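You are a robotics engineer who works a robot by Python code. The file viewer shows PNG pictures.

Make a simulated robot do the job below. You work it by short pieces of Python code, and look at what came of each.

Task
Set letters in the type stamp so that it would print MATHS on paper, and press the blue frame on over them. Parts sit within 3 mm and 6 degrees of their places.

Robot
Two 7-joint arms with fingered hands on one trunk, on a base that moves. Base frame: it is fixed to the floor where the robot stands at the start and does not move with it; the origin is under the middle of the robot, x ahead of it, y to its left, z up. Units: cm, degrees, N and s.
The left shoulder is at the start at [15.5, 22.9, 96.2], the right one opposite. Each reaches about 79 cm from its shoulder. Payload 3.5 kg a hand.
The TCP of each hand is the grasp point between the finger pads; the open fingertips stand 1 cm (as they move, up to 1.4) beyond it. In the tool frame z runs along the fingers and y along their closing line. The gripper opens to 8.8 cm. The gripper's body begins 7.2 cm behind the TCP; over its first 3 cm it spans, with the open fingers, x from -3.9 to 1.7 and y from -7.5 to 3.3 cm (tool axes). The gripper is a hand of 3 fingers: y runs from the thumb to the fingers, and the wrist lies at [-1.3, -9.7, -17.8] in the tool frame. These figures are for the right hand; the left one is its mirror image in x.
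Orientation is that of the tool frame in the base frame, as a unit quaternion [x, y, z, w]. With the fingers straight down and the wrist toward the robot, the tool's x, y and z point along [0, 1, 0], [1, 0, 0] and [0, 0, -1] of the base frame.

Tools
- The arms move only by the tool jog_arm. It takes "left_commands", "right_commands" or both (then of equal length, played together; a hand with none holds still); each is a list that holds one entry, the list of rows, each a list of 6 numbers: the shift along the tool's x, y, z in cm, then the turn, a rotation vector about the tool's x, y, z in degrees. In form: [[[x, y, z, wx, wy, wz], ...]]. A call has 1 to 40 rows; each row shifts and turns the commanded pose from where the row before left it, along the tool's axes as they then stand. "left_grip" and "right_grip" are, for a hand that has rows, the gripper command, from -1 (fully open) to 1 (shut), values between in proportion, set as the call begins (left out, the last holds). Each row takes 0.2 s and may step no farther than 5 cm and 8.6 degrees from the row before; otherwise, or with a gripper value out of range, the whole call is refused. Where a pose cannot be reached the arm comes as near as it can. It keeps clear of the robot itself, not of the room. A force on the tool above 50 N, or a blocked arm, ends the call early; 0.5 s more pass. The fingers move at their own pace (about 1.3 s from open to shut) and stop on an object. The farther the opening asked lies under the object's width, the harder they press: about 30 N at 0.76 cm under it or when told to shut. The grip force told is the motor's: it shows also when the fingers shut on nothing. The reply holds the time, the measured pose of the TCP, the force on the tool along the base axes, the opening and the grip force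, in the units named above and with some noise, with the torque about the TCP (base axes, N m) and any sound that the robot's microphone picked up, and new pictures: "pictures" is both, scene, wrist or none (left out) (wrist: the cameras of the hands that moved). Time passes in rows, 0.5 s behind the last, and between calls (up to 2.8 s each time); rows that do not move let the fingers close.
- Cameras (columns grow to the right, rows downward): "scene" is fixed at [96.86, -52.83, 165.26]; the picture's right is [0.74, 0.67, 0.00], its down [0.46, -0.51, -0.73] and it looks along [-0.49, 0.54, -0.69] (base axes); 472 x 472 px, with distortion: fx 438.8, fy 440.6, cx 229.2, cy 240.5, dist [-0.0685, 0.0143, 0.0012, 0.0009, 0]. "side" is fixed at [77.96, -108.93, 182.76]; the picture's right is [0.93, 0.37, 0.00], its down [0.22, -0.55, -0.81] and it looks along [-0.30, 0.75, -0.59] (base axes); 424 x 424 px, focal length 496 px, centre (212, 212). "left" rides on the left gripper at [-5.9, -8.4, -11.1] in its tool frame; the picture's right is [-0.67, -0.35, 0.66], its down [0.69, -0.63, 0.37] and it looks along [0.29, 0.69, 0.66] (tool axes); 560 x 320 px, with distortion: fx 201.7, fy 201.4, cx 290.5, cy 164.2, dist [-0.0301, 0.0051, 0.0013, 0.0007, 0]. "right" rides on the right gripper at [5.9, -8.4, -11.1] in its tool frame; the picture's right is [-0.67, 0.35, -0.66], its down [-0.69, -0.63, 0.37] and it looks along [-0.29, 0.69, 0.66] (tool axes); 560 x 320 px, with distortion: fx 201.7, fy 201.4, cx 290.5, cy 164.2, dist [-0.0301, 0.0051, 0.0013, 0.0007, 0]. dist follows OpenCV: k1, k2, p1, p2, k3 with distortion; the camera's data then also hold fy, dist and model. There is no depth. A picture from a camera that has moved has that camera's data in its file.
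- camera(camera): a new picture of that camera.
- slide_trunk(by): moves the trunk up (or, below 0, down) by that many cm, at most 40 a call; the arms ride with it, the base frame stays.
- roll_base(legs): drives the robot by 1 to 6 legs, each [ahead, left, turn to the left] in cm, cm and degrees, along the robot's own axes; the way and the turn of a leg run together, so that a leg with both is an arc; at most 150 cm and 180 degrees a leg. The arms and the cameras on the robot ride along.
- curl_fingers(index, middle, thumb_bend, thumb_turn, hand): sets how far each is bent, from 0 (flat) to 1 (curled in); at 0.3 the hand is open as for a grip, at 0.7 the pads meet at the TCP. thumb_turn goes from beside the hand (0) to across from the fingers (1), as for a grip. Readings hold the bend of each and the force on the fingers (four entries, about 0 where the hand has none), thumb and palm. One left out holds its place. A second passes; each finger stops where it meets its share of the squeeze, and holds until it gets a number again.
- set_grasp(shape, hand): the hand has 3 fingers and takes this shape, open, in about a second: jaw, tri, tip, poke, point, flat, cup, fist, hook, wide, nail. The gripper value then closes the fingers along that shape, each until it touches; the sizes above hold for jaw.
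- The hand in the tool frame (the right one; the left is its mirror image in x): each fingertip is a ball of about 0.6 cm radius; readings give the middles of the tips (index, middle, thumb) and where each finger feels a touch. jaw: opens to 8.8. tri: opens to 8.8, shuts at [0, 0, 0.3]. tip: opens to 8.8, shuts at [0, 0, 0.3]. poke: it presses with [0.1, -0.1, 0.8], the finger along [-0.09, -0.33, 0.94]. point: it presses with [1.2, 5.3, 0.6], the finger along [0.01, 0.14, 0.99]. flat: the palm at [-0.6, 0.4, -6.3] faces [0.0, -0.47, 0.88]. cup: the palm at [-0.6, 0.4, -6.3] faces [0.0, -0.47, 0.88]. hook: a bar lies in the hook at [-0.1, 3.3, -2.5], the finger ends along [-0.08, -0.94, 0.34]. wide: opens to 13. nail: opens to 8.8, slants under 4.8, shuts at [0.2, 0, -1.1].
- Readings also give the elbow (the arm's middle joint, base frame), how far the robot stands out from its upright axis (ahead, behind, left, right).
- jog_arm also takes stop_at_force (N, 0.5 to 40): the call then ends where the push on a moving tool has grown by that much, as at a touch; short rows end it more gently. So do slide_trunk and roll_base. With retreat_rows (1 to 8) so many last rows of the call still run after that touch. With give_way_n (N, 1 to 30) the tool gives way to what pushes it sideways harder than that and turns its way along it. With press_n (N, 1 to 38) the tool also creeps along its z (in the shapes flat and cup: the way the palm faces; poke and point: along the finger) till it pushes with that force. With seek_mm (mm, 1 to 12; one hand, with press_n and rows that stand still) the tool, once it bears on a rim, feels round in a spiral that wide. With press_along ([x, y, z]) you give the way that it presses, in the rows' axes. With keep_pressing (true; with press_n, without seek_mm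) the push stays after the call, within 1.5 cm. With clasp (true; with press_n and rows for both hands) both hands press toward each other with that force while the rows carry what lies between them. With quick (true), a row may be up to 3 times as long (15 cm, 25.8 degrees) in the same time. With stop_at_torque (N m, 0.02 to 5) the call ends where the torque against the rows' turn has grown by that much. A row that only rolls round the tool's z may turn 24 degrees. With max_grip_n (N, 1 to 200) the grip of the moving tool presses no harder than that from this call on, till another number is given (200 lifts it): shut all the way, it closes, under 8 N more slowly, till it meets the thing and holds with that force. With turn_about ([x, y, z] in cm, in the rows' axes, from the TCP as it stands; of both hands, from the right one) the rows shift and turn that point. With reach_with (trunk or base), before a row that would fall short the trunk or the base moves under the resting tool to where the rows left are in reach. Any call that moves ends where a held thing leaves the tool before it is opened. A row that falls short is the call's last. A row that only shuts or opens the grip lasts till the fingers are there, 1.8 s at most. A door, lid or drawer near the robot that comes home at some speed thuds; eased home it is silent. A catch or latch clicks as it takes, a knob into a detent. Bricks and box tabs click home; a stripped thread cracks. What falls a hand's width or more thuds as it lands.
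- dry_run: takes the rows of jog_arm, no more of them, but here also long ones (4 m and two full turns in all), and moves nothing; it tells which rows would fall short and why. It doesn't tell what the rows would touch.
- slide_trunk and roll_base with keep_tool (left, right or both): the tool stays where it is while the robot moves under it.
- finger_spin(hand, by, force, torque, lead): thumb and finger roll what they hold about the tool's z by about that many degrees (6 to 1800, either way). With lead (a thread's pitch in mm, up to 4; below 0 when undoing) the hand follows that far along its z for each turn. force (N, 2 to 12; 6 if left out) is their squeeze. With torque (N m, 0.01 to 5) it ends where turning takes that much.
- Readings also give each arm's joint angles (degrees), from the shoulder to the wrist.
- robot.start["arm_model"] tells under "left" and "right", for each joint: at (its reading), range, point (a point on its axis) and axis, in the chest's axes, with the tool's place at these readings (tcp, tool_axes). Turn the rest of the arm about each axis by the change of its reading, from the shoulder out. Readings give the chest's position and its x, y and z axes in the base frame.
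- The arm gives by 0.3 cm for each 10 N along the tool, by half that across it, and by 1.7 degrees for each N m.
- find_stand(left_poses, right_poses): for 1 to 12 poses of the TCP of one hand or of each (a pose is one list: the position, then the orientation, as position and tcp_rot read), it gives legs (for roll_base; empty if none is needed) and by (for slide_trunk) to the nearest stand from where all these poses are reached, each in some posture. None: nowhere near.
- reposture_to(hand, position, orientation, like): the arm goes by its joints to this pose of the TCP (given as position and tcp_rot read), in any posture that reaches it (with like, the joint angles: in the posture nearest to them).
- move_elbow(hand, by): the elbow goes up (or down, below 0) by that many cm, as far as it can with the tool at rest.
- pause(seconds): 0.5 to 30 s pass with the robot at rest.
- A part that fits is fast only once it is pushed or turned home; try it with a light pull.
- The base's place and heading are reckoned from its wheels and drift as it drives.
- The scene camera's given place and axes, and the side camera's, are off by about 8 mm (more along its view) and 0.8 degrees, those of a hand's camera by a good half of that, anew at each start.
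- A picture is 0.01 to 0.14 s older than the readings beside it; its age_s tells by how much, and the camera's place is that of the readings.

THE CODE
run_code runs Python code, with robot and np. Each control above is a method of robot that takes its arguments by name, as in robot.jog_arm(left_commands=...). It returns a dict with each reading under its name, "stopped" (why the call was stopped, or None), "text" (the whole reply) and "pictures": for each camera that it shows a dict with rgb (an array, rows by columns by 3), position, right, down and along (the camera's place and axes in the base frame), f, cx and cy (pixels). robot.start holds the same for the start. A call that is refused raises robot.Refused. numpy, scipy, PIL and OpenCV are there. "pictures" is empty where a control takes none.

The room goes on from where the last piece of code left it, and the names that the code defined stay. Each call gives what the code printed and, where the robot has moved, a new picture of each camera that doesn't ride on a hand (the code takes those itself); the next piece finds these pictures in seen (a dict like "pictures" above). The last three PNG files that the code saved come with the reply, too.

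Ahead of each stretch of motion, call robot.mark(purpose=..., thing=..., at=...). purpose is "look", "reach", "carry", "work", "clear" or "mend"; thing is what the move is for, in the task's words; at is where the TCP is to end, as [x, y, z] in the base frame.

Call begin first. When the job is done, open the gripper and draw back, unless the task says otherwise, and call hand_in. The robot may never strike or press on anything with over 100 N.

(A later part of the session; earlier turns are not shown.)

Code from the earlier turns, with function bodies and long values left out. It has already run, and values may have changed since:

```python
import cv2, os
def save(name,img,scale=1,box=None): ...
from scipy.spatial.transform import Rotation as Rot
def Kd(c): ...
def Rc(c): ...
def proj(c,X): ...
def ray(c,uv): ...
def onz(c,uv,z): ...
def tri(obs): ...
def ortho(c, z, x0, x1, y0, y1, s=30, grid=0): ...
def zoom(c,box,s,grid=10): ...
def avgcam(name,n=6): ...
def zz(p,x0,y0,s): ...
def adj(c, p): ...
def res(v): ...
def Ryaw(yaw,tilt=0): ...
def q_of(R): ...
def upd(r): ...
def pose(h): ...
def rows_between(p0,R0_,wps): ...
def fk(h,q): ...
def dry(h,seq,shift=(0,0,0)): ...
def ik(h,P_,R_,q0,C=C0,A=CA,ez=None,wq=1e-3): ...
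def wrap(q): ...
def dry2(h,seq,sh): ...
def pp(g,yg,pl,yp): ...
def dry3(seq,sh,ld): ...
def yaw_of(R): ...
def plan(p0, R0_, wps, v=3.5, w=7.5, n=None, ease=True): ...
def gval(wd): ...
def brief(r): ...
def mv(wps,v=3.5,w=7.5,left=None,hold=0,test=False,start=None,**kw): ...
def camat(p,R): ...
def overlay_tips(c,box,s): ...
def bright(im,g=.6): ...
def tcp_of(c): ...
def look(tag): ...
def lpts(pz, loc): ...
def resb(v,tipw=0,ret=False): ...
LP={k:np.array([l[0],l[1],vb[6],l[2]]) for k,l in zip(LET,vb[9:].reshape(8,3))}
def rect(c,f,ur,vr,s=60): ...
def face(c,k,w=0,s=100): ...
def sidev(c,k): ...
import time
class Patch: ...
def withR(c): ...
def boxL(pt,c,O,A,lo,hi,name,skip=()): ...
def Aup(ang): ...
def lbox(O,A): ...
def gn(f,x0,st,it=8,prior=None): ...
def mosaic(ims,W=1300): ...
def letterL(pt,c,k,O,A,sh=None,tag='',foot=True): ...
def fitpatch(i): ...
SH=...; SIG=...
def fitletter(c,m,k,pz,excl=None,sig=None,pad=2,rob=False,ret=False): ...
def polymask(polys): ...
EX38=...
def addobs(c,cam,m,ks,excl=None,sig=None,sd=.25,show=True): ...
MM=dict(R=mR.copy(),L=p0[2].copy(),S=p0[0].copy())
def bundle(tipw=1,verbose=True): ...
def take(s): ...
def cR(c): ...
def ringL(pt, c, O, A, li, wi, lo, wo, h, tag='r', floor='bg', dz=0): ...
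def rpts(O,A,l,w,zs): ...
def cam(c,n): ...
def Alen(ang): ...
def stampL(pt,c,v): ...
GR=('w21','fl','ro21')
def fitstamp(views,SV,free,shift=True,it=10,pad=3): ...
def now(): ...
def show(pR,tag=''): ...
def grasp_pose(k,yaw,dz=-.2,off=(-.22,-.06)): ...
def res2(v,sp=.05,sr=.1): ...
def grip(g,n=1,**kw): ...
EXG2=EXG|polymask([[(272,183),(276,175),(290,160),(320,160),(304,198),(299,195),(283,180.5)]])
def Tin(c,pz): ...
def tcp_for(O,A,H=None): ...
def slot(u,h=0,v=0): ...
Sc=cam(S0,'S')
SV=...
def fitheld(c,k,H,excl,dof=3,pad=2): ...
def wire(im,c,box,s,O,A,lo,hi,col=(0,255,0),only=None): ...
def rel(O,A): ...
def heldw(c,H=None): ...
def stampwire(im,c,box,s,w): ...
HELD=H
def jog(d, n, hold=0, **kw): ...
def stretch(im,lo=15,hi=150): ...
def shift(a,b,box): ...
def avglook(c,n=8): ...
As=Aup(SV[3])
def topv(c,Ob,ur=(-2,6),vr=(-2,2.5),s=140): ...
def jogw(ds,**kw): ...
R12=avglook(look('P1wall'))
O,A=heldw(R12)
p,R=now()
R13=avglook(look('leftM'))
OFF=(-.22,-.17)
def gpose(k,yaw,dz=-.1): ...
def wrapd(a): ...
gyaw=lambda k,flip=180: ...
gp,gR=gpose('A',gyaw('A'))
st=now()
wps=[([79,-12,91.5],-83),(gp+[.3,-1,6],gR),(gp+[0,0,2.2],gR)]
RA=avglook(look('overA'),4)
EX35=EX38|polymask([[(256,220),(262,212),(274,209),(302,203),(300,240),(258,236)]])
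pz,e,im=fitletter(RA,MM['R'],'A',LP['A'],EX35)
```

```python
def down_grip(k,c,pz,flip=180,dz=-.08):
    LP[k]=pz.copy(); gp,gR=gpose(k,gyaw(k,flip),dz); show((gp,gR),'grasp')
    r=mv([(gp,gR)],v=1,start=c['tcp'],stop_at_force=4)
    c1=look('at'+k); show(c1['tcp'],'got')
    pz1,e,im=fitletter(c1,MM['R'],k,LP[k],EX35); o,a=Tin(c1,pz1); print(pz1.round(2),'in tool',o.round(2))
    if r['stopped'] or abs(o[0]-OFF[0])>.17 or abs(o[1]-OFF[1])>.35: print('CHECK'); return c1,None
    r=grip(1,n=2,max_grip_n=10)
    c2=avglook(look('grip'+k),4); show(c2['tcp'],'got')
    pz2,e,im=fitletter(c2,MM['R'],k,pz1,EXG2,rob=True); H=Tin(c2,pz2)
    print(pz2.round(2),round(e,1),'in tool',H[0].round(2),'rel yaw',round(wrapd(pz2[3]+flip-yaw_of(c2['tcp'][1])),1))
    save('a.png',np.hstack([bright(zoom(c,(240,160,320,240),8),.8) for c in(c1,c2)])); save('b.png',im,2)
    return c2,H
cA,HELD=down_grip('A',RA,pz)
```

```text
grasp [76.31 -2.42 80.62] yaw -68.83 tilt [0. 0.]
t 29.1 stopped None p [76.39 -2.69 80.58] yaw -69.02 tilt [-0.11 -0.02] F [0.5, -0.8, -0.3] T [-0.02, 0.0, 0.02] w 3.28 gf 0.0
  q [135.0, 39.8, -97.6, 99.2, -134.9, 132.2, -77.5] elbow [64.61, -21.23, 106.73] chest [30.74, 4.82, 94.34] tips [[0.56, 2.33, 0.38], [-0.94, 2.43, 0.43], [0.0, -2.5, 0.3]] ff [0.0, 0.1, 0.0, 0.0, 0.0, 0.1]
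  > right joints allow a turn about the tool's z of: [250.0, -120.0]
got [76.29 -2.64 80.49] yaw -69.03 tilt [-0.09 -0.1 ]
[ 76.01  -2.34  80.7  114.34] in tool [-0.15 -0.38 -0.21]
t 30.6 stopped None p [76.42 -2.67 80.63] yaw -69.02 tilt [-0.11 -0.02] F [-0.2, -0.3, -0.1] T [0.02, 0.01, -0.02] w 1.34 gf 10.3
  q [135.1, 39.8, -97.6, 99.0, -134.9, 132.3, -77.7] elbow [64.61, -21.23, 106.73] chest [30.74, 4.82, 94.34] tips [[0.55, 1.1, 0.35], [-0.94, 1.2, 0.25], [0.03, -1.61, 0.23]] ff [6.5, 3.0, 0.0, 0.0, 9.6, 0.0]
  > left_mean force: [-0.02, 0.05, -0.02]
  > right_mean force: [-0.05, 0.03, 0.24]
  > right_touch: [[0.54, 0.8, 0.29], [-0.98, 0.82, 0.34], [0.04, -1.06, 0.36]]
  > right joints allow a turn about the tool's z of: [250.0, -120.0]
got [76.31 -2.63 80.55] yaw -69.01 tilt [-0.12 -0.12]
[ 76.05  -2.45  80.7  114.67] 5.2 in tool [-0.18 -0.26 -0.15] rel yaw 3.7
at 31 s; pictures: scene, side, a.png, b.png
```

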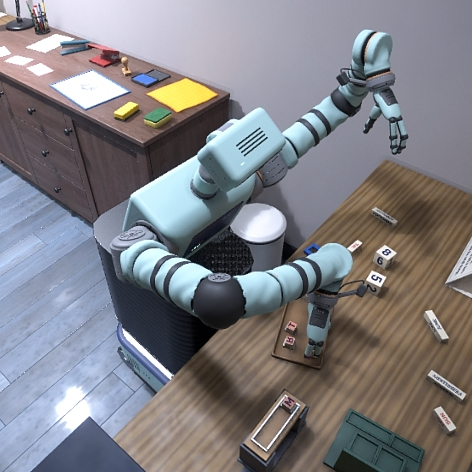

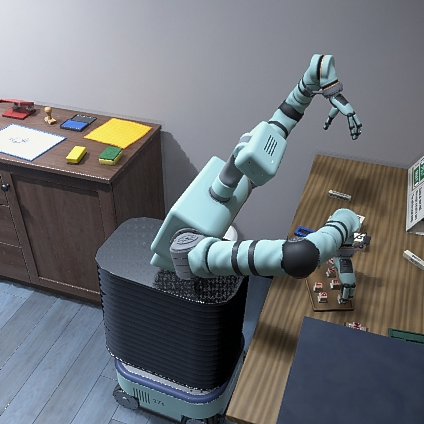

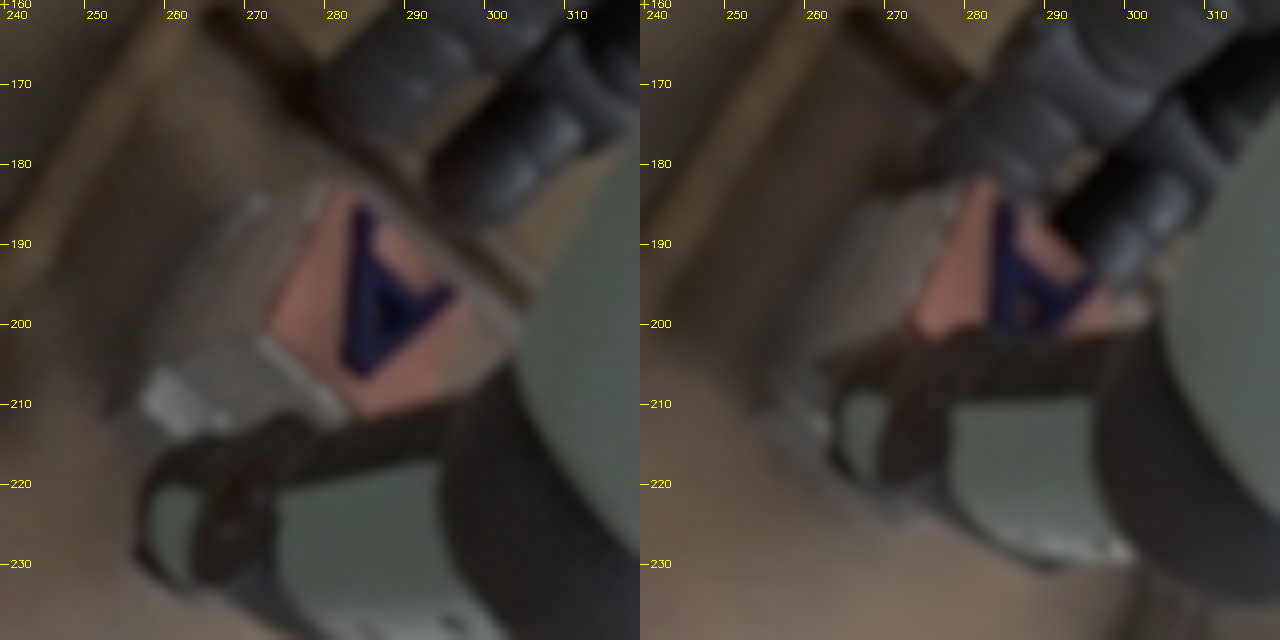

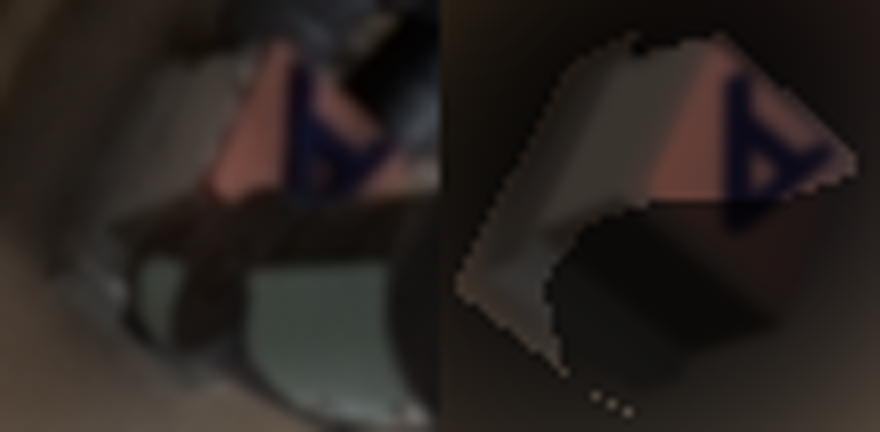

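```python
SV[:4]=[81.28,-23.73,87.02,2.65]; SV[7]=.6; As=Aup(SV[3])
SM=avgcam('scene',4)
def carry(k,u,h=3.1,mid=None):
    tp,tR=tcp_for(*slot(u,h)); show((tp,tR),'hover')
    p,R=now(); y0=yaw_of(R); y1=yaw_of(tR)
    m=p*.55+tp*.45; m[2]=max(tp[2]+.8,92); m2=p*.15+tp*.85; m2[2]=tp[2]+1.2
    wps=[(p+[0,0,3],R),(m,y0*.5+y1*.5),(m2,y0*.1+y1*.9),(tp,tR)]
    mv(wps,test=True,start=(p,R))
    robot.mark(purpose='carry',thing='letter '+k,at=(tp-[0,0,h]).round(1).tolist())
    r=mv(wps,start=(p,R),hold=1)
    c=avglook(look('hover'+k),4); show(c['tcp'],'got'); return c
cA1=carry('A',-1.55)
save('r.png',cA1['rgb'],2); save('a.png',bright(zoom(cA1,(200,150,330,280),8),.8))
```

```text
hover [ 81.47 -22.01  91.31] yaw -1.03 tilt [ 0.06 -0.16]
11 every row is in reach
right fingertips at the last pose, as now bent (base frame): [[82.6, -21.6, 91.0], [82.7, -23.0, 91.1], [80.0, -22.1, 91.2]]
t 34.1 stopped None p [ 81.37 -22.17  91.29] yaw -0.81 tilt [ 0.32 -0.  ] F [1.0, -0.1, -0.5] T [0.01, 0.02, -0.01] w 1.37 gf 10.3
  q [134.1, 90.7, -90.4, 111.9, -120.0, 83.0, -150.0] elbow [50.44, -42.81, 106.61] chest [30.65, 4.73, 94.46] tips [[0.58, 1.09, 0.29], [-0.94, 1.2, 0.25], [-0.01, -1.44, 0.29]] ff [7.2, 3.0, 0.0, 0.0, 10.2, 0.0]
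  > right_touch: [[0.53, 0.74, 0.28], [-0.84, 0.83, 0.3], [-0.02, -1.06, 0.27]]
  > right joints allow a turn about the tool's z of: [170.0, -20.0]
got [ 81.43 -22.18  91.16] yaw -0.79 tilt [ 0.22 -0.09]
at 34 s; pictures: scene, side, r.png, a.png
```

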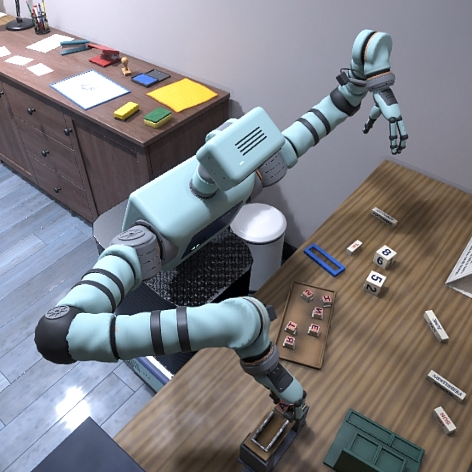

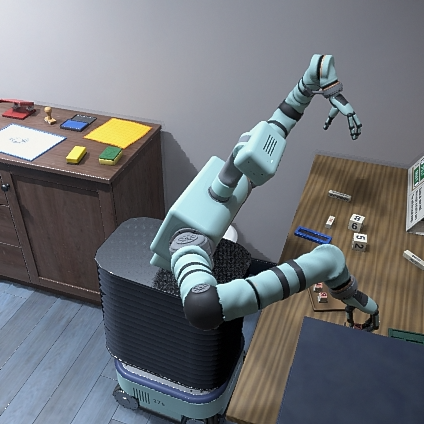

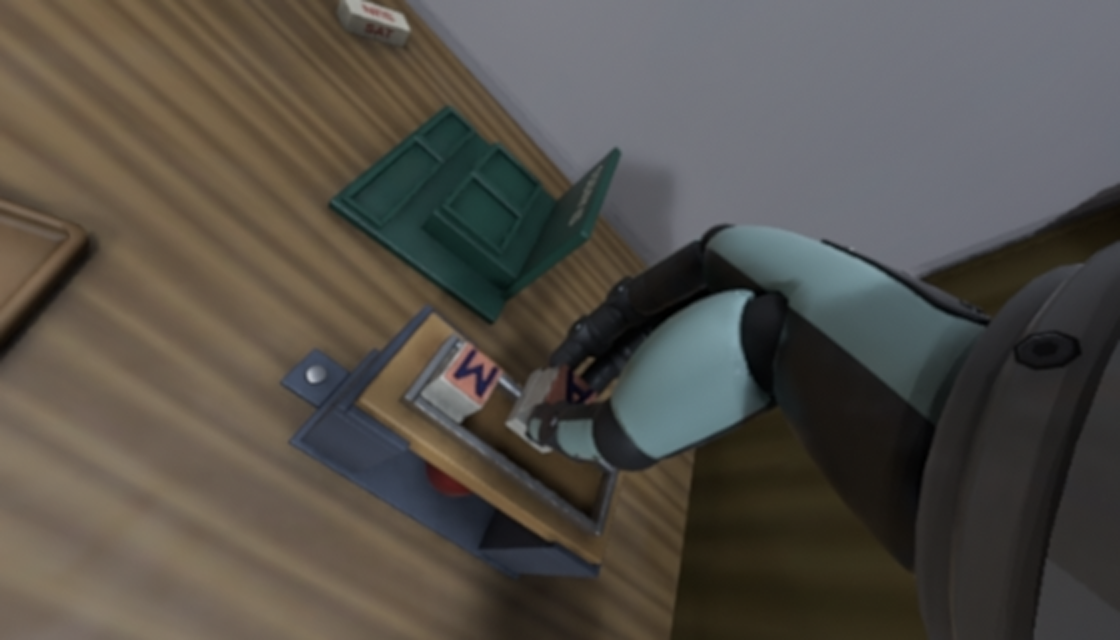

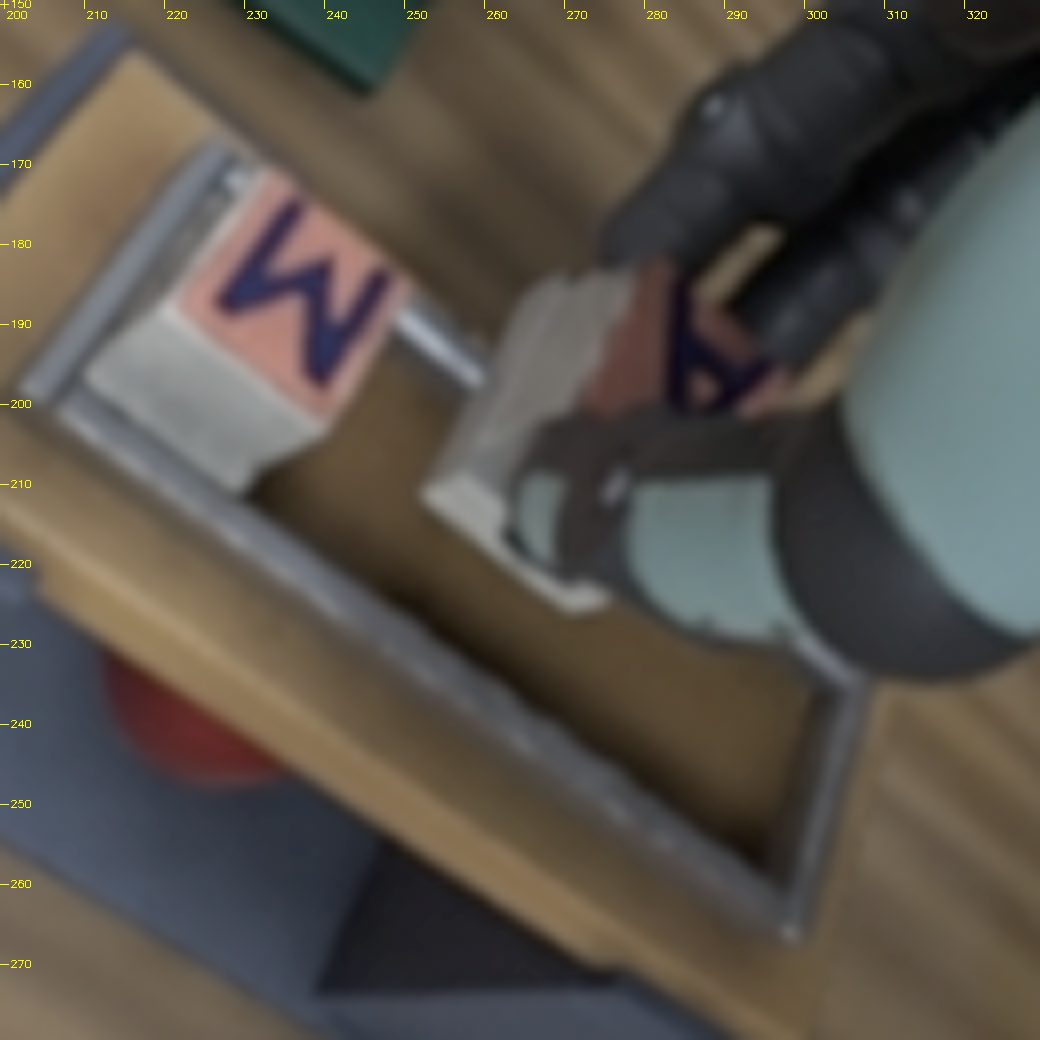

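```python
SH[3]=1.27; SH[0]=.99
PL={'M':np.array([-4.09,0,0.])}  # u,v,yaw in the pocket
def placedpose(w,q):
    A=Aup(w[3]); return w[:3]+A[:,0]*q[0]+A[:,1]*q[1]+[0,0,-w[7]+SH[2]],Aup(w[3]+180+q[2])
def sceneL(pt,c,w,pl,held=None):
    Ls=stampL(pt,c,w); A=Aup(w[3]); li,wi=w[4],w[5]
    op=pt.poly(c,w[:3]+np.array([[-li,-wi,0],[li,-wi,0],[li,wi,0],[-li,wi,0]])@A.T)
    items=[(k,)+placedpose(w,q) for k,q in pl.items()]+([held] if held else [])
    items.sort(key=lambda t:-abs((t[1]-c['position'])@A[:,0]))
    for k,O,B in items:
        L=letterL(pt,c,k,O,B,tag=k)
        if k in pl: L[0]=[(n,np.minimum(cv,op)) for n,cv in L[0]]
        Ls+=L
    return Ls
def fitscene(c,w0,pl0,excl,held=None,fw=(0,1,3),fl=None,sig=None,pad=2,hd=3,camn='R',z=5):
    ca=cam(c,camn); fw=list(fw); fl=list(pl0) if fl is None else fl
    pts=[rpts(w0[:3],Aup(w0[3]),w0[4]+.4,w0[5]+.4,(0,-.4))]+[lbox(*placedpose(w0,q)) for q in pl0.values()]
    if held:
        p,R=c['tcp']; k,(o,a)=held; pts.append(lbox(p+R@o,R@a))
    pt=Patch(ca,np.vstack(pts),pad=pad,excl=excl,sig=sig or SIG)
    m=np.zeros(pt.m.shape,np.uint8)
    for q in pts: cv2.fillConvexPoly(m,cv2.convexHull(np.round(proj(ca,q)-[pt.x0,pt.y0]).astype(np.int32)),1)
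    pt.m&=cv2.dilate(m,np.ones((2*pad+1,)*2,np.uint8))>0
    def un(x):
        w=w0.copy(); w[fw]=x[:len(fw)]; pl=dict(pl0); i=len(fw)
        for k_ in fl: pl[k_]=x[i:i+3]; i+=3
        H=None; hh=None
        if held:
            y=np.r_[x[i:],np.zeros(6-hd)]; H=(o+np.array([y[0],y[1],y[5]]),Rot.from_rotvec(np.radians([y[3],y[4],y[2]])).as_matrix()@a); hh=(k,p+R@H[0],R@H[1])
        return w,pl,hh,H
    x=np.r_[w0[fw],np.ravel([pl0[k_] for k_ in fl]),np.zeros(hd if held else 0)]
    st=np.r_[np.array([.02,.02,.02,.2,.02,.02,.02,.03,.03,.03])[fw],np.tile([.02,.02,.7],len(fl)),np.array([.02,.02,.7,.7,.7,.02])[:hd if held else 0]]
    G=GR+tuple(k_+'pink' for k_ in 'MATHS')
    Lf=lambda x:sceneL(pt,ca,*un(x)[:3]); s0=pt.sig
    for rep in range(2):
        pt.sig=s0*(1.7 if rep==0 else 1); pt.reweight(Lf(x),k=14,grad=G)
        x,r,J=gn(lambda x:pt.solve(Lf(x),grad=G).ravel(),x,st,it=6)
    w,pl,hh,H=un(x); print('stamp',w[fw].round(2),{k_:np.round(q,2).tolist() for k_,q in pl.items()},'held',x[len(x)-hd:].round(2) if held else None,'e %.1f'%r.std())
    return w,pl,H,pt.pic(Lf(x),z,grad=G)
EXG3=polymask([[(261,211),(265,203),(275,199.5),(291,200.5),(299,198),(296,193),(283,180.5),(272,182),(275,175),(283,158),(304,143),(330,125),(560,110),(560,320),(388,207),(330,233),(312,237),(298,232),(283,231),(263,222)]])
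t0=time.time()
w13,pl13,_,im13=fitscene(R13,SV,PL,EX35,fw=(0,1,3))
w,pl,H,im=fitscene(cA1,SV,PL,EXG3,held=('A',HELD),hd=5)
w,pl,H,im=fitscene(cA1,SV,PL,EXG3,held=('A',HELD),fw=(0,1,2,3))
print(time.time()-t0)
save('a.png',mosaic([im13,im]))
```

```text
stamp [ 81.31 -23.46   2.88] {'M': [-3.98, -0.01, -1.75]} held None e 6.0
stamp [ 81.28 -23.64   2.82] {'M': [-4.02, -0.03, -0.37]} held [ 0.04 -0.01  1.28  2.76 -0.61] e 6.4
stamp [ 81.38 -23.68  86.8    2.88] {'M': [-4.0, -0.0, -0.47]} held [ 0.02 -0.05  0.29] e 6.3
29.695937633514404
at 34 s; pictures: a.png
```

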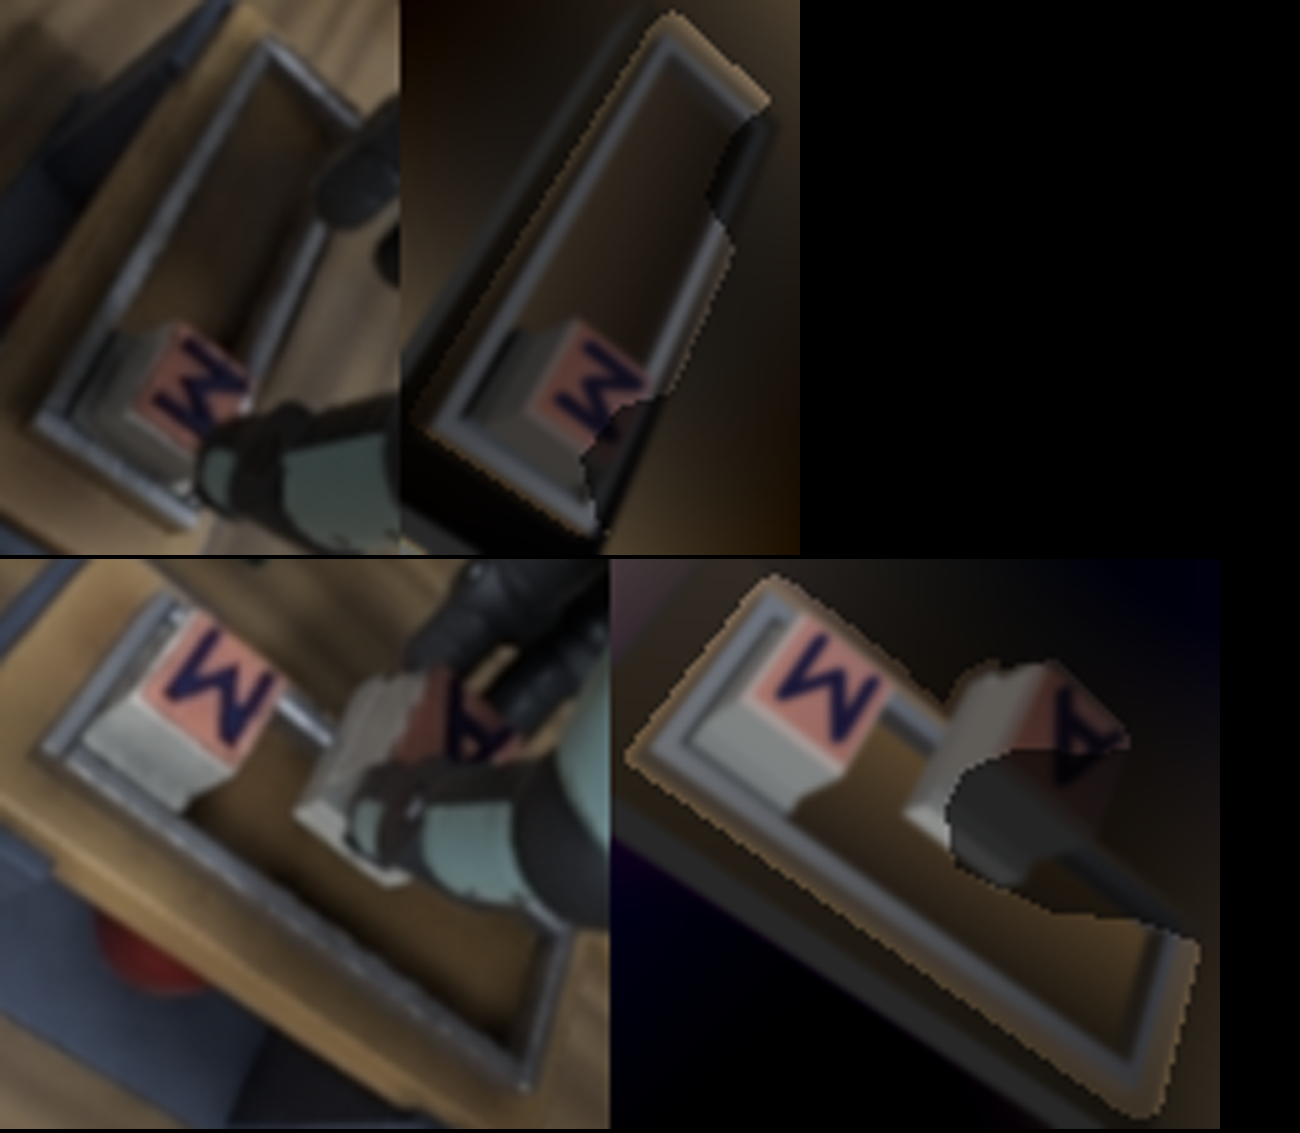

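```python
SV[:4]=[81.28,-23.66,87.02,2.8]; As=Aup(SV[3]); PL['M']=np.array([-4.02,-.02,-.5])
HELD=(HELD[0]+[.03,-.07,0],Rot.from_euler('z',.6,degrees=True).as_matrix()@HELD[1])
def lower(k,u,c,h=.85):
    tp,tR=tcp_for(*slot(u,h)); show((tp,tR),'aim')
    r=mv([(tp,tR)],v=1,start=c['tcp'],stop_at_force=3)
    c=avglook(look('near'+k),6); show(c['tcp'],'got'); return c
cA2=lower('A',-1.62,cA1)
def check(c,k,fl=[],hd=3,excl=None,ur=(-3.5,3.5)):
    global w,pl,H
    w,pl,H,im=fitscene(c,SV,PL,EXG3 if excl is None else excl,held=(k,HELD),fl=fl,hd=hd,fw=(0,1))
    O,A=heldw(c,H); B=Aup(w[3]); foot=O-A[:,2]*SH[2]; d=B.T@(foot-w[:3]); yw=np.degrees(np.arctan2((B.T@A)[0,1],-(B.T@A)[1,1]))
    print('foot u,v,height over rim',d.round(2),'yaw %.1f'%yw)
    a=stretch(rect(cR(c),lambda U,V:np.array([foot[0],foot[1],SV[2]])+np.c_[U,V,0*U]@B.T,ur,(-2.2,3.2),130),10,170)
    save('a.png',a); save('b.png',im); return d,yw
d,yw=check(cA2,'A',fl=['M'])
```

```text
aim [ 81.53 -21.89  89.06] yaw -0.28 tilt [ 0.06 -0.16]
t 35.5 stopped None p [ 81.71 -21.88  89.19] yaw -0.16 tilt [-0.08 -0.08] F [-1.0, -0.8, 0.1] T [0.01, -0.06, -0.01] w 1.37 gf 9.8
  q [131.4, 90.3, -90.7, 113.0, -121.2, 80.1, -147.5] elbow [50.74, -43.21, 105.82] chest [30.65, 4.73, 94.46] tips [[0.58, 1.09, 0.29], [-0.94, 1.2, 0.25], [-0.01, -1.44, 0.29]] ff [7.2, 2.9, 0.0, 0.0, 10.4, 0.0]
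  > right_touch: [[0.49, 0.66, 0.32], [-0.9, 0.89, 0.24], [-0.01, -1.07, 0.37]]
  > right joints allow a turn about the tool's z of: [320.0, -20.0]
got [ 81.64 -22.01  89.28] yaw -0.35 tilt [ 0.15 -0.11]
stamp [ 81.33 -23.79] {'M': [-3.99, -0.02, -1.04]} held [ 0.02  0.03 -0.94] e 6.6
foot u,v,height over rim [-1.65  0.1   0.48] yaw 0.9
at 36 s; pictures: scene, side, a.png, b.png
```

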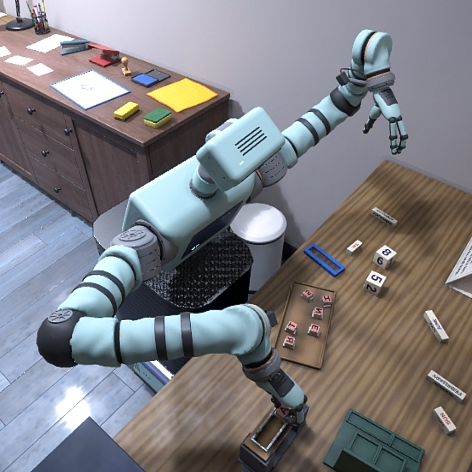

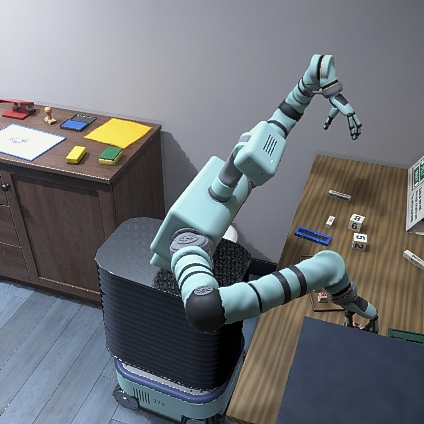

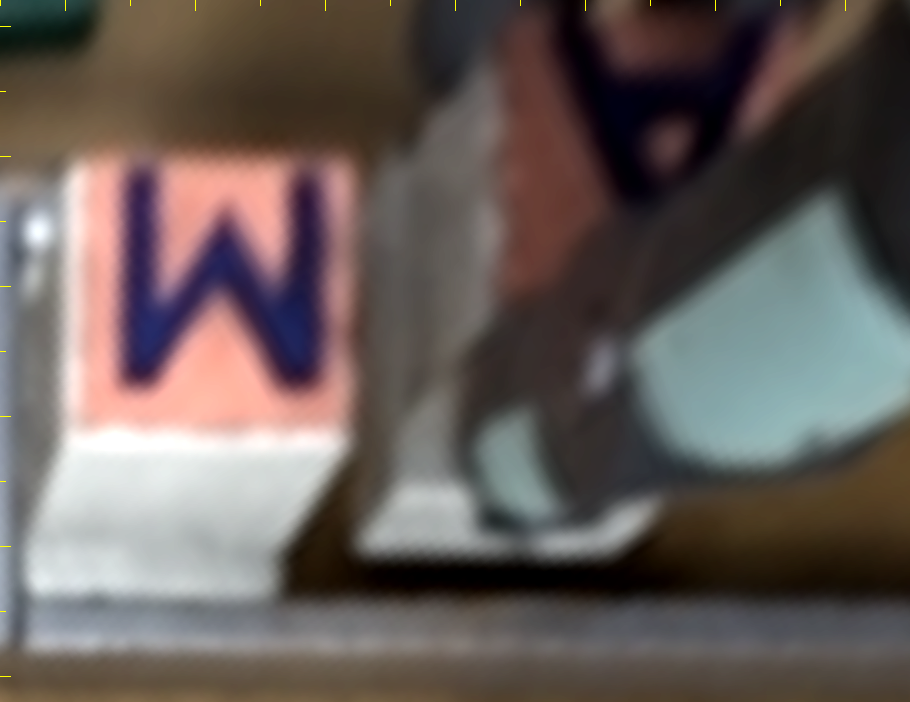

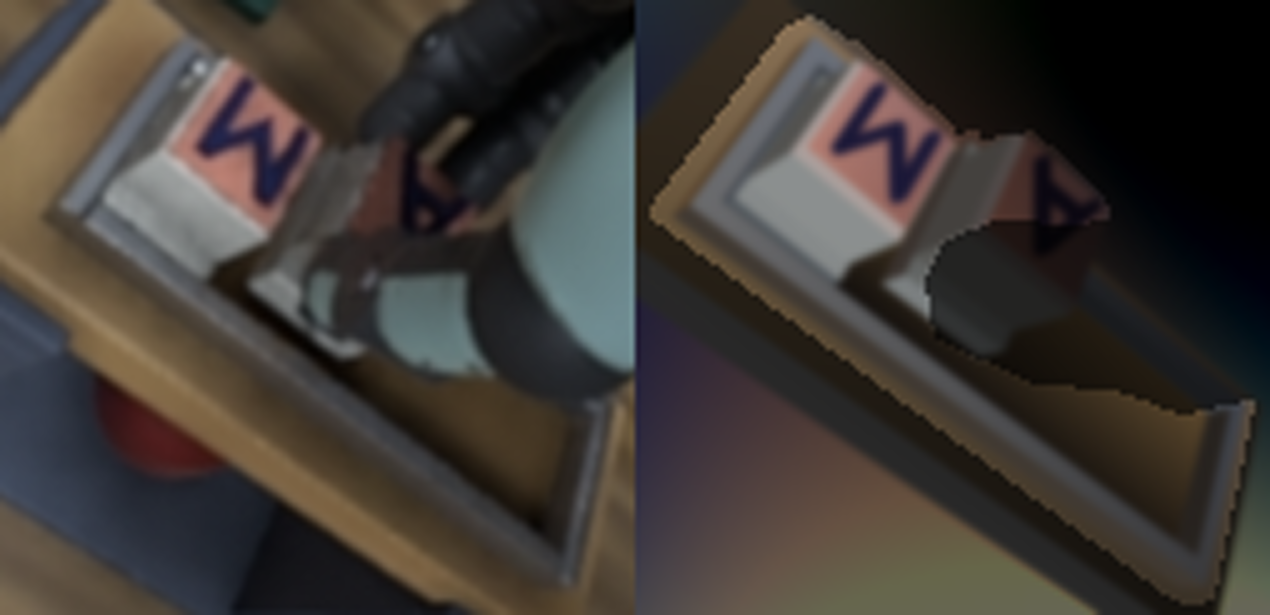

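```python
def view(c,H=None,ur=(-3.5,3.5)):
    O,A=heldw(c,H); foot=O-A[:,2]*SH[2]
    a=stretch(rect(cR(c),lambda U,V:np.array([foot[0],foot[1],SV[2]])+np.c_[U,V,0*U]@As.T,ur,(-2.2,3.2),130),10,170)
    print('foot over rim %.2f'%(foot[2]-SV[2]),'u,v',(As.T@(foot-SV[:3]))[:2].round(2)); return a
r=jogw([As[:,1]*.03+[0,0,-.2]]+[[0,0,-.2]]*6,stop_at_force=3)
cA3=avglook(look('inA'),6); show(cA3['tcp'],'got'); save('a.png',view(cA3))
```

```text
t 36.8 stopped stopped in row 4 (right hand): the force on the tool changed by as much as was asked; the commanded pose now lies on the row's line, as far along as the tool got p [ 81.53 -21.77  88.92] yaw -0.16 tilt [-0.08 -0.08] F [-0.9, -0.6, 0.6] T [-0.02, 0.01, 0.01] w 1.35 gf 9.9
  q [130.9, 90.4, -90.7, 113.3, -121.4, 79.7, -147.1] elbow [50.95, -43.0, 105.84] chest [30.63, 4.73, 94.46] tips [[0.58, 1.09, 0.29], [-0.94, 1.2, 0.25], [0.12, -1.6, 0.21]] ff [7.6, 2.3, 0.0, 0.1, 10.2, 0.0]
  > right_touch: [[0.62, 0.72, 0.24], [-0.9, 0.84, 0.26], [0.13, -1.17, 0.29]]
  > right joints allow a turn about the tool's z of: [320.0, -20.0]
  > stopped in row 4 (right hand): the force on the tool changed by as much as was asked; the commanded pose now lies on the row's line, as far along as the tool got
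got [ 81.63 -21.76  88.9 ] yaw -0.25 tilt [ 0.19 -0.04]
foot over rim 0.09 u,v [-1.76  0.11]
at 37 s; pictures: scene, side, a.png
```

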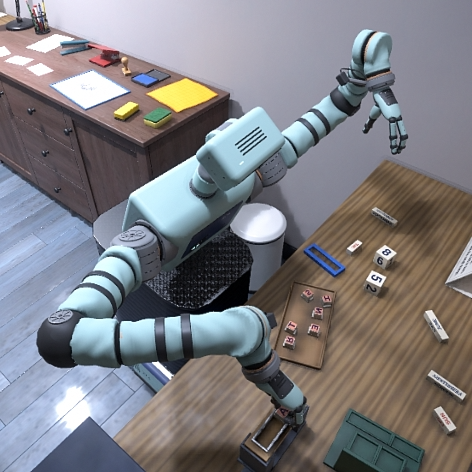

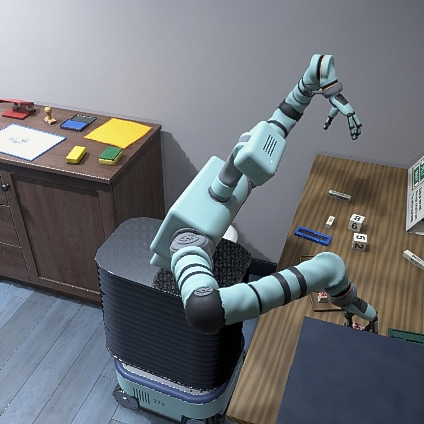

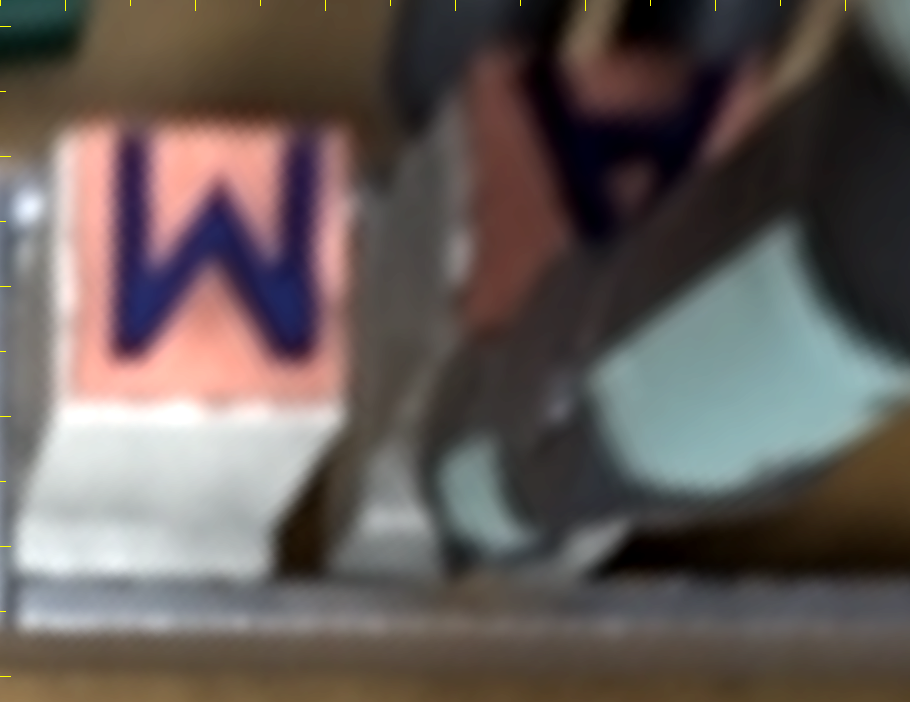

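```python
r=jogw([As[:,1]*.16+[0,0,.04],np.zeros(3)]+[[0,0,-.18]]*6,stop_at_force=3)
cA4=avglook(look('inA2'),6); show(cA4['tcp'],'got'); save('a.png',view(cA4))
```

```text
t 38.5 stopped stopped in row 6 (right hand): the force on the tool changed by as much as was asked; the commanded pose now lies on the row's line, as far along as the tool got p [ 81.81 -21.91  88.69] yaw -0.16 tilt [-0.08 -0.08] F [-3.0, -0.3, -0.5] T [0.01, 0.04, 0.02] w 1.34 gf 10.5
  q [130.5, 90.2, -90.7, 113.1, -121.5, 79.3, -146.9] elbow [50.74, -42.87, 105.68] chest [30.61, 4.73, 94.46] tips [[0.59, 1.02, 0.32], [-0.94, 1.2, 0.25], [0.12, -1.6, 0.21]] ff [6.3, 2.1, 0.0, 0.1, 10.6, 0.1]
  > right_touch: [[0.49, 0.63, 0.34], [-0.97, 0.81, 0.2], [0.13, -1.25, 0.25]]
  > right joints allow a turn about the tool's z of: [320.0, -20.0]
  > stopped in row 6 (right hand): the force on the tool changed by as much as was asked; the commanded pose now lies on the row's line, as far along as the tool got
got [ 81.68 -21.88  88.72] yaw -0.26 tilt [ 0.08 -0.13]
foot over rim -0.09 u,v [-1.62  0.15]
at 39 s; pictures: scene, side, a.png
```

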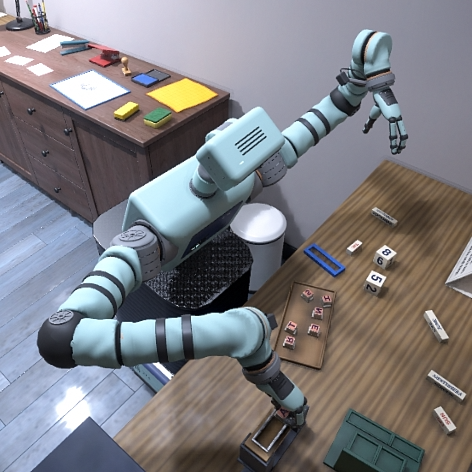

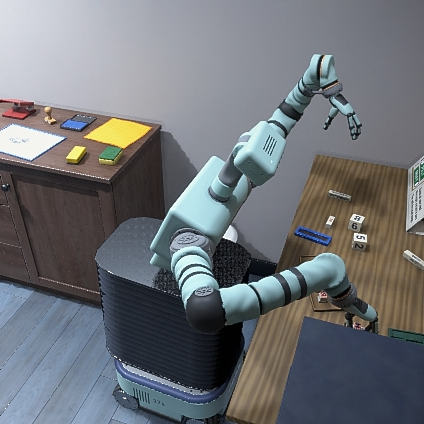

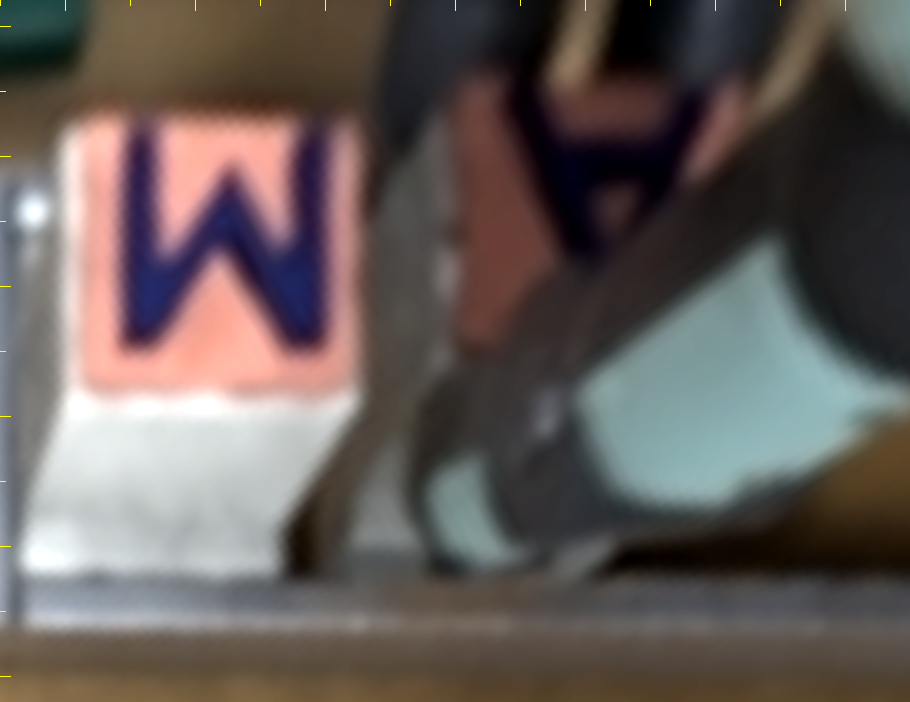

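```python
r=jogw([-As[:,1]*.17,np.zeros(3)]+[[0,0,-.14]]*6,stop_at_force=4)
cA5=avglook(look('inA3'),6); show(cA5['tcp'],'got'); save('a.png',view(cA5))
```

```text
t 40.7 stopped stopped in row 8 (right hand): the force on the tool changed by as much as was asked; the commanded pose now lies on the row's line, as far along as the tool got p [ 81.7  -21.82  88.29] yaw -0.16 tilt [ 0.08 -0.08] F [-1.4, -1.1, 1.3] T [-0.01, 0.05, -0.01] w 1.42 gf 10.2
  q [129.9, 90.4, -90.6, 113.7, -122.0, 78.8, -146.2] elbow [51.01, -42.96, 105.24] chest [30.61, 4.74, 94.46] tips [[0.59, 1.02, 0.32], [-0.94, 1.2, 0.25], [-0.01, -1.61, 0.16]] ff [7.0, 2.7, 0.1, 0.1, 10.7, 0.0]
  > right_touch: [[0.51, 0.71, 0.34], [-0.93, 0.79, 0.31], [0.1, -1.22, 0.14]]
  > right joints allow a turn about the tool's z of: [330.0, -20.0]
  > stopped in row 8 (right hand): the force on the tool changed by as much as was asked; the commanded pose now lies on the row's line, as far along as the tool got
got [ 81.58 -21.75  88.19] yaw -0.28 tilt [ 0.25 -0.07]
foot over rim -0.61 u,v [-1.77  0.06]
at 41 s; pictures: scene, side, a.png
```

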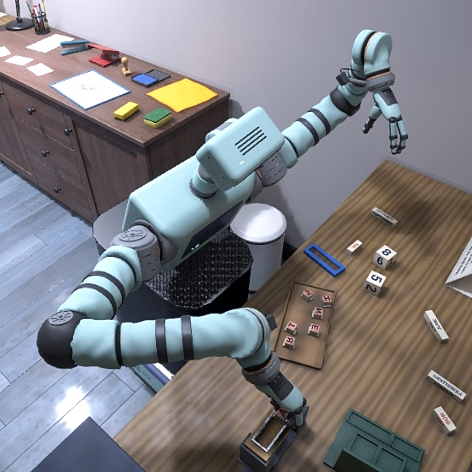

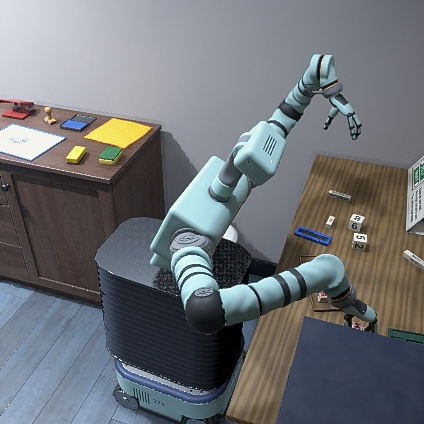

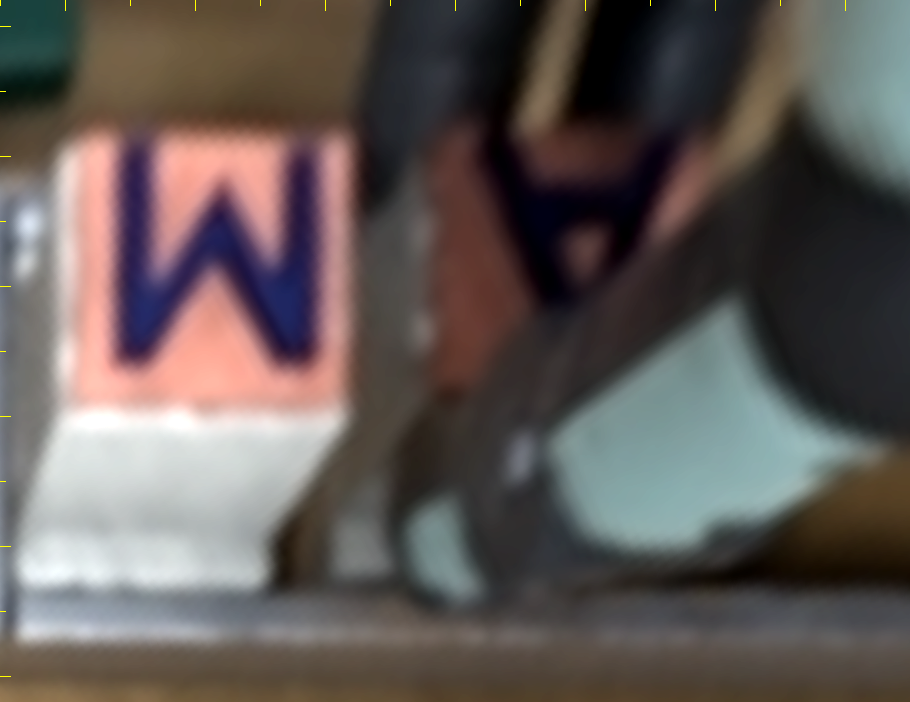

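```python
r=jogw([-As[:,0]*.1-As[:,1]*.04+[0,0,.06]]+[-As[:,0]*.1]*6,stop_at_force=3)
cA6=avglook(look('slideA'),6); show(cA6['tcp'],'got'); save('a.png',view(cA6,ur=(-4,3)))
```

```text
t 42.9 stopped stopped in row 7 (right hand): the force on the tool changed by as much as was asked; the commanded pose now lies on the row's line, as far along as the tool got p [ 81.58 -21.33  88.3 ] yaw -0.16 tilt [ 0.08 -0.08] F [-0.3, -0.1, 2.3] T [0.04, -0.01, 0.01] w 1.42 gf 9.6
  q [130.0, 89.7, -90.4, 114.1, -122.5, 79.4, -145.3] elbow [51.1, -43.17, 105.66] chest [30.62, 4.72, 94.47] tips [[0.67, 1.11, 0.35], [-0.94, 1.2, 0.25], [-0.01, -1.61, 0.16]] ff [7.3, 2.9, 0.0, 0.0, 10.5, 0.0]
  > right_touch: [[0.48, 0.69, 0.34], [-0.94, 0.83, 0.29], [0.05, -1.14, 0.15]]
  > right joints allow a turn about the tool's z of: [320.0, -20.0]
  > stopped in row 7 (right hand): the force on the tool changed by as much as was asked; the commanded pose now lies on the row's line, as far along as the tool got
got [ 81.5  -21.32  88.21] yaw -0.31 tilt [ 0.29 -0.13]
foot over rim -0.60 u,v [-2.2   0.01]
at 43 s; pictures: scene, side, a.png
```

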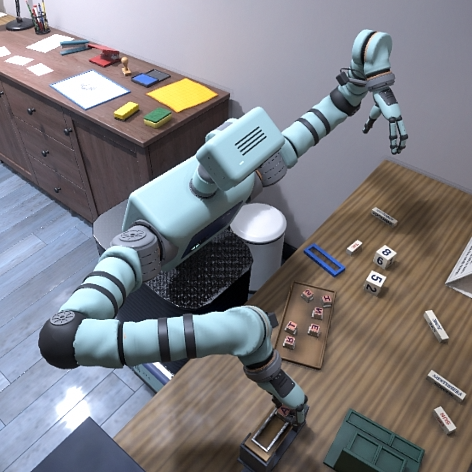

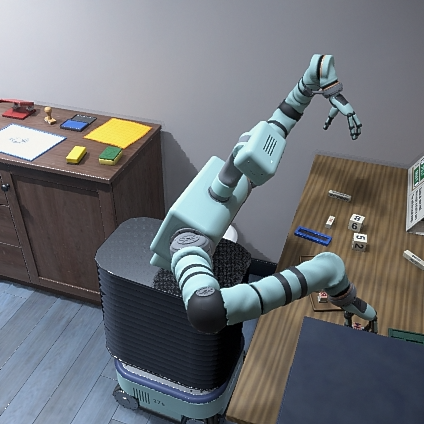

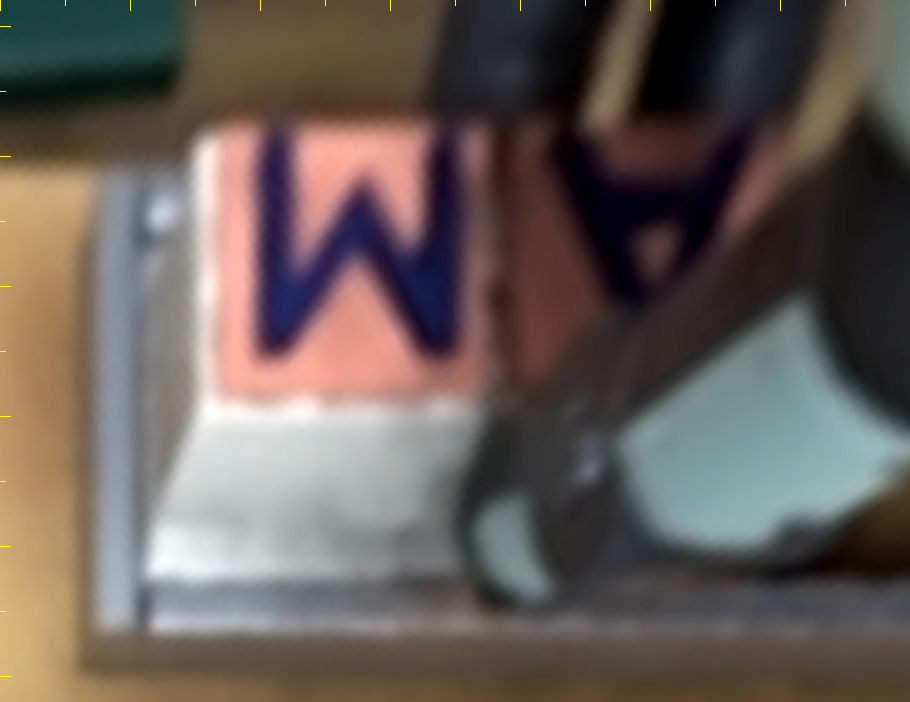

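```python
def release_and_go(k_from,k,flip=180,wd=3.5):
    p,R=now()
    robot.mark(purpose='clear',thing='letter '+k_from,at=(p+[0,0,3.5]).round(1).tolist())
    r=jogw([np.zeros(3)]*3+[[0,0,.7],[0,0,1.3],[0,0,1.5]],right_grip=gval(wd))
    c=avglook(look('left'+k_from),4)
    gp,gR=gpose(k,gyaw(k,flip)); show((gp,gR),'grasp'); p,R=c['tcp']; y0=yaw_of(R); y1=yaw_of(gR)
    m=p*.5+gp*.5; m[2]=92
    wps=[(m,(y0+y1)/2),(gp*.93+p*.07+[0,0,5],y1*.95+y0*.05),(gp+[0,0,2.2],gR)]
    mv(wps,test=True,start=(p,R))
    robot.mark(purpose='reach',thing='letter '+k,at=gp.round(1).tolist())
    r=mv(wps,start=(p,R),hold=1)
    c2=avglook(look('over'+k),4); show(c2['tcp'],'got')
    pz,e,im=fitletter(c2,MM['R'],k,LP[k],EX35); print(pz.round(2),e,LP[k].round(2))
    save('a.png',bright(zoom(c,(205,150,325,280),7),.8)); save('b.png',bright(overlay_tips(cR(c2),(215,140,335,260),6),.8)); save('c.png',im,2)
    return c,c2,pz
cAl,cT0,pz=release_and_go('A','T')
```

```text
t 46.1 stopped None p [ 81.65 -21.34  91.82] yaw -0.16 tilt [ 0.08 -0.08] F [0.3, 0.4, -0.3] T [-0.04, -0.01, -0.04] w 3.4 gf 0.0
  q [133.6, 89.3, -88.7, 111.0, -120.1, 84.3, -150.6] elbow [51.1, -42.48, 106.27] chest [30.65, 4.73, 94.46] tips [[0.63, 2.31, 0.25], [-0.99, 2.28, 0.18], [-0.03, -2.49, 0.32]] ff [0.0, 0.1, 0.1, 0.0, 0.0, 0.1]
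  > right joints allow a turn about the tool's z of: [160.0, -20.0]
grasp [68.98 -0.6  80.6 ] yaw 7.49 tilt [0. 0.]
9 every row is in reach
right fingertips at the last pose, as now bent (base frame): [[71.3, 0.4, 82.4], [71.5, -1.2, 82.4], [66.7, -0.8, 82.4]]
t 48.4 stopped None p [69.16 -0.64 82.76] yaw 7.38 tilt [ 0.17 -0.15] F [0.5, -0.2, 0.3] T [0.0, 0.01, 0.01] w 3.4 gf 0.0
  q [133.7, 59.9, -88.9, 134.7, -138.4, 94.6, -107.4] elbow [61.21, -31.02, 107.3] chest [30.73, 4.8, 94.68] tips [[0.63, 2.31, 0.25], [-1.09, 2.43, 0.33], [-0.03, -2.49, 0.32]] ff [0.1, 0.1, 0.0, 0.0, 0.0, 0.0]
  > right joints allow a turn about the tool's z of: [320.0, -50.0]
got [69.18 -0.61 82.6 ] yaw 7.24 tilt [ 0.1  -0.04]
[ 68.74  -0.86  80.7  189.84] 5.92391286049386 [ 68.84  -0.84  80.7  189.99]
at 48 s; pictures: scene, side, a.png, b.png, c.png
```

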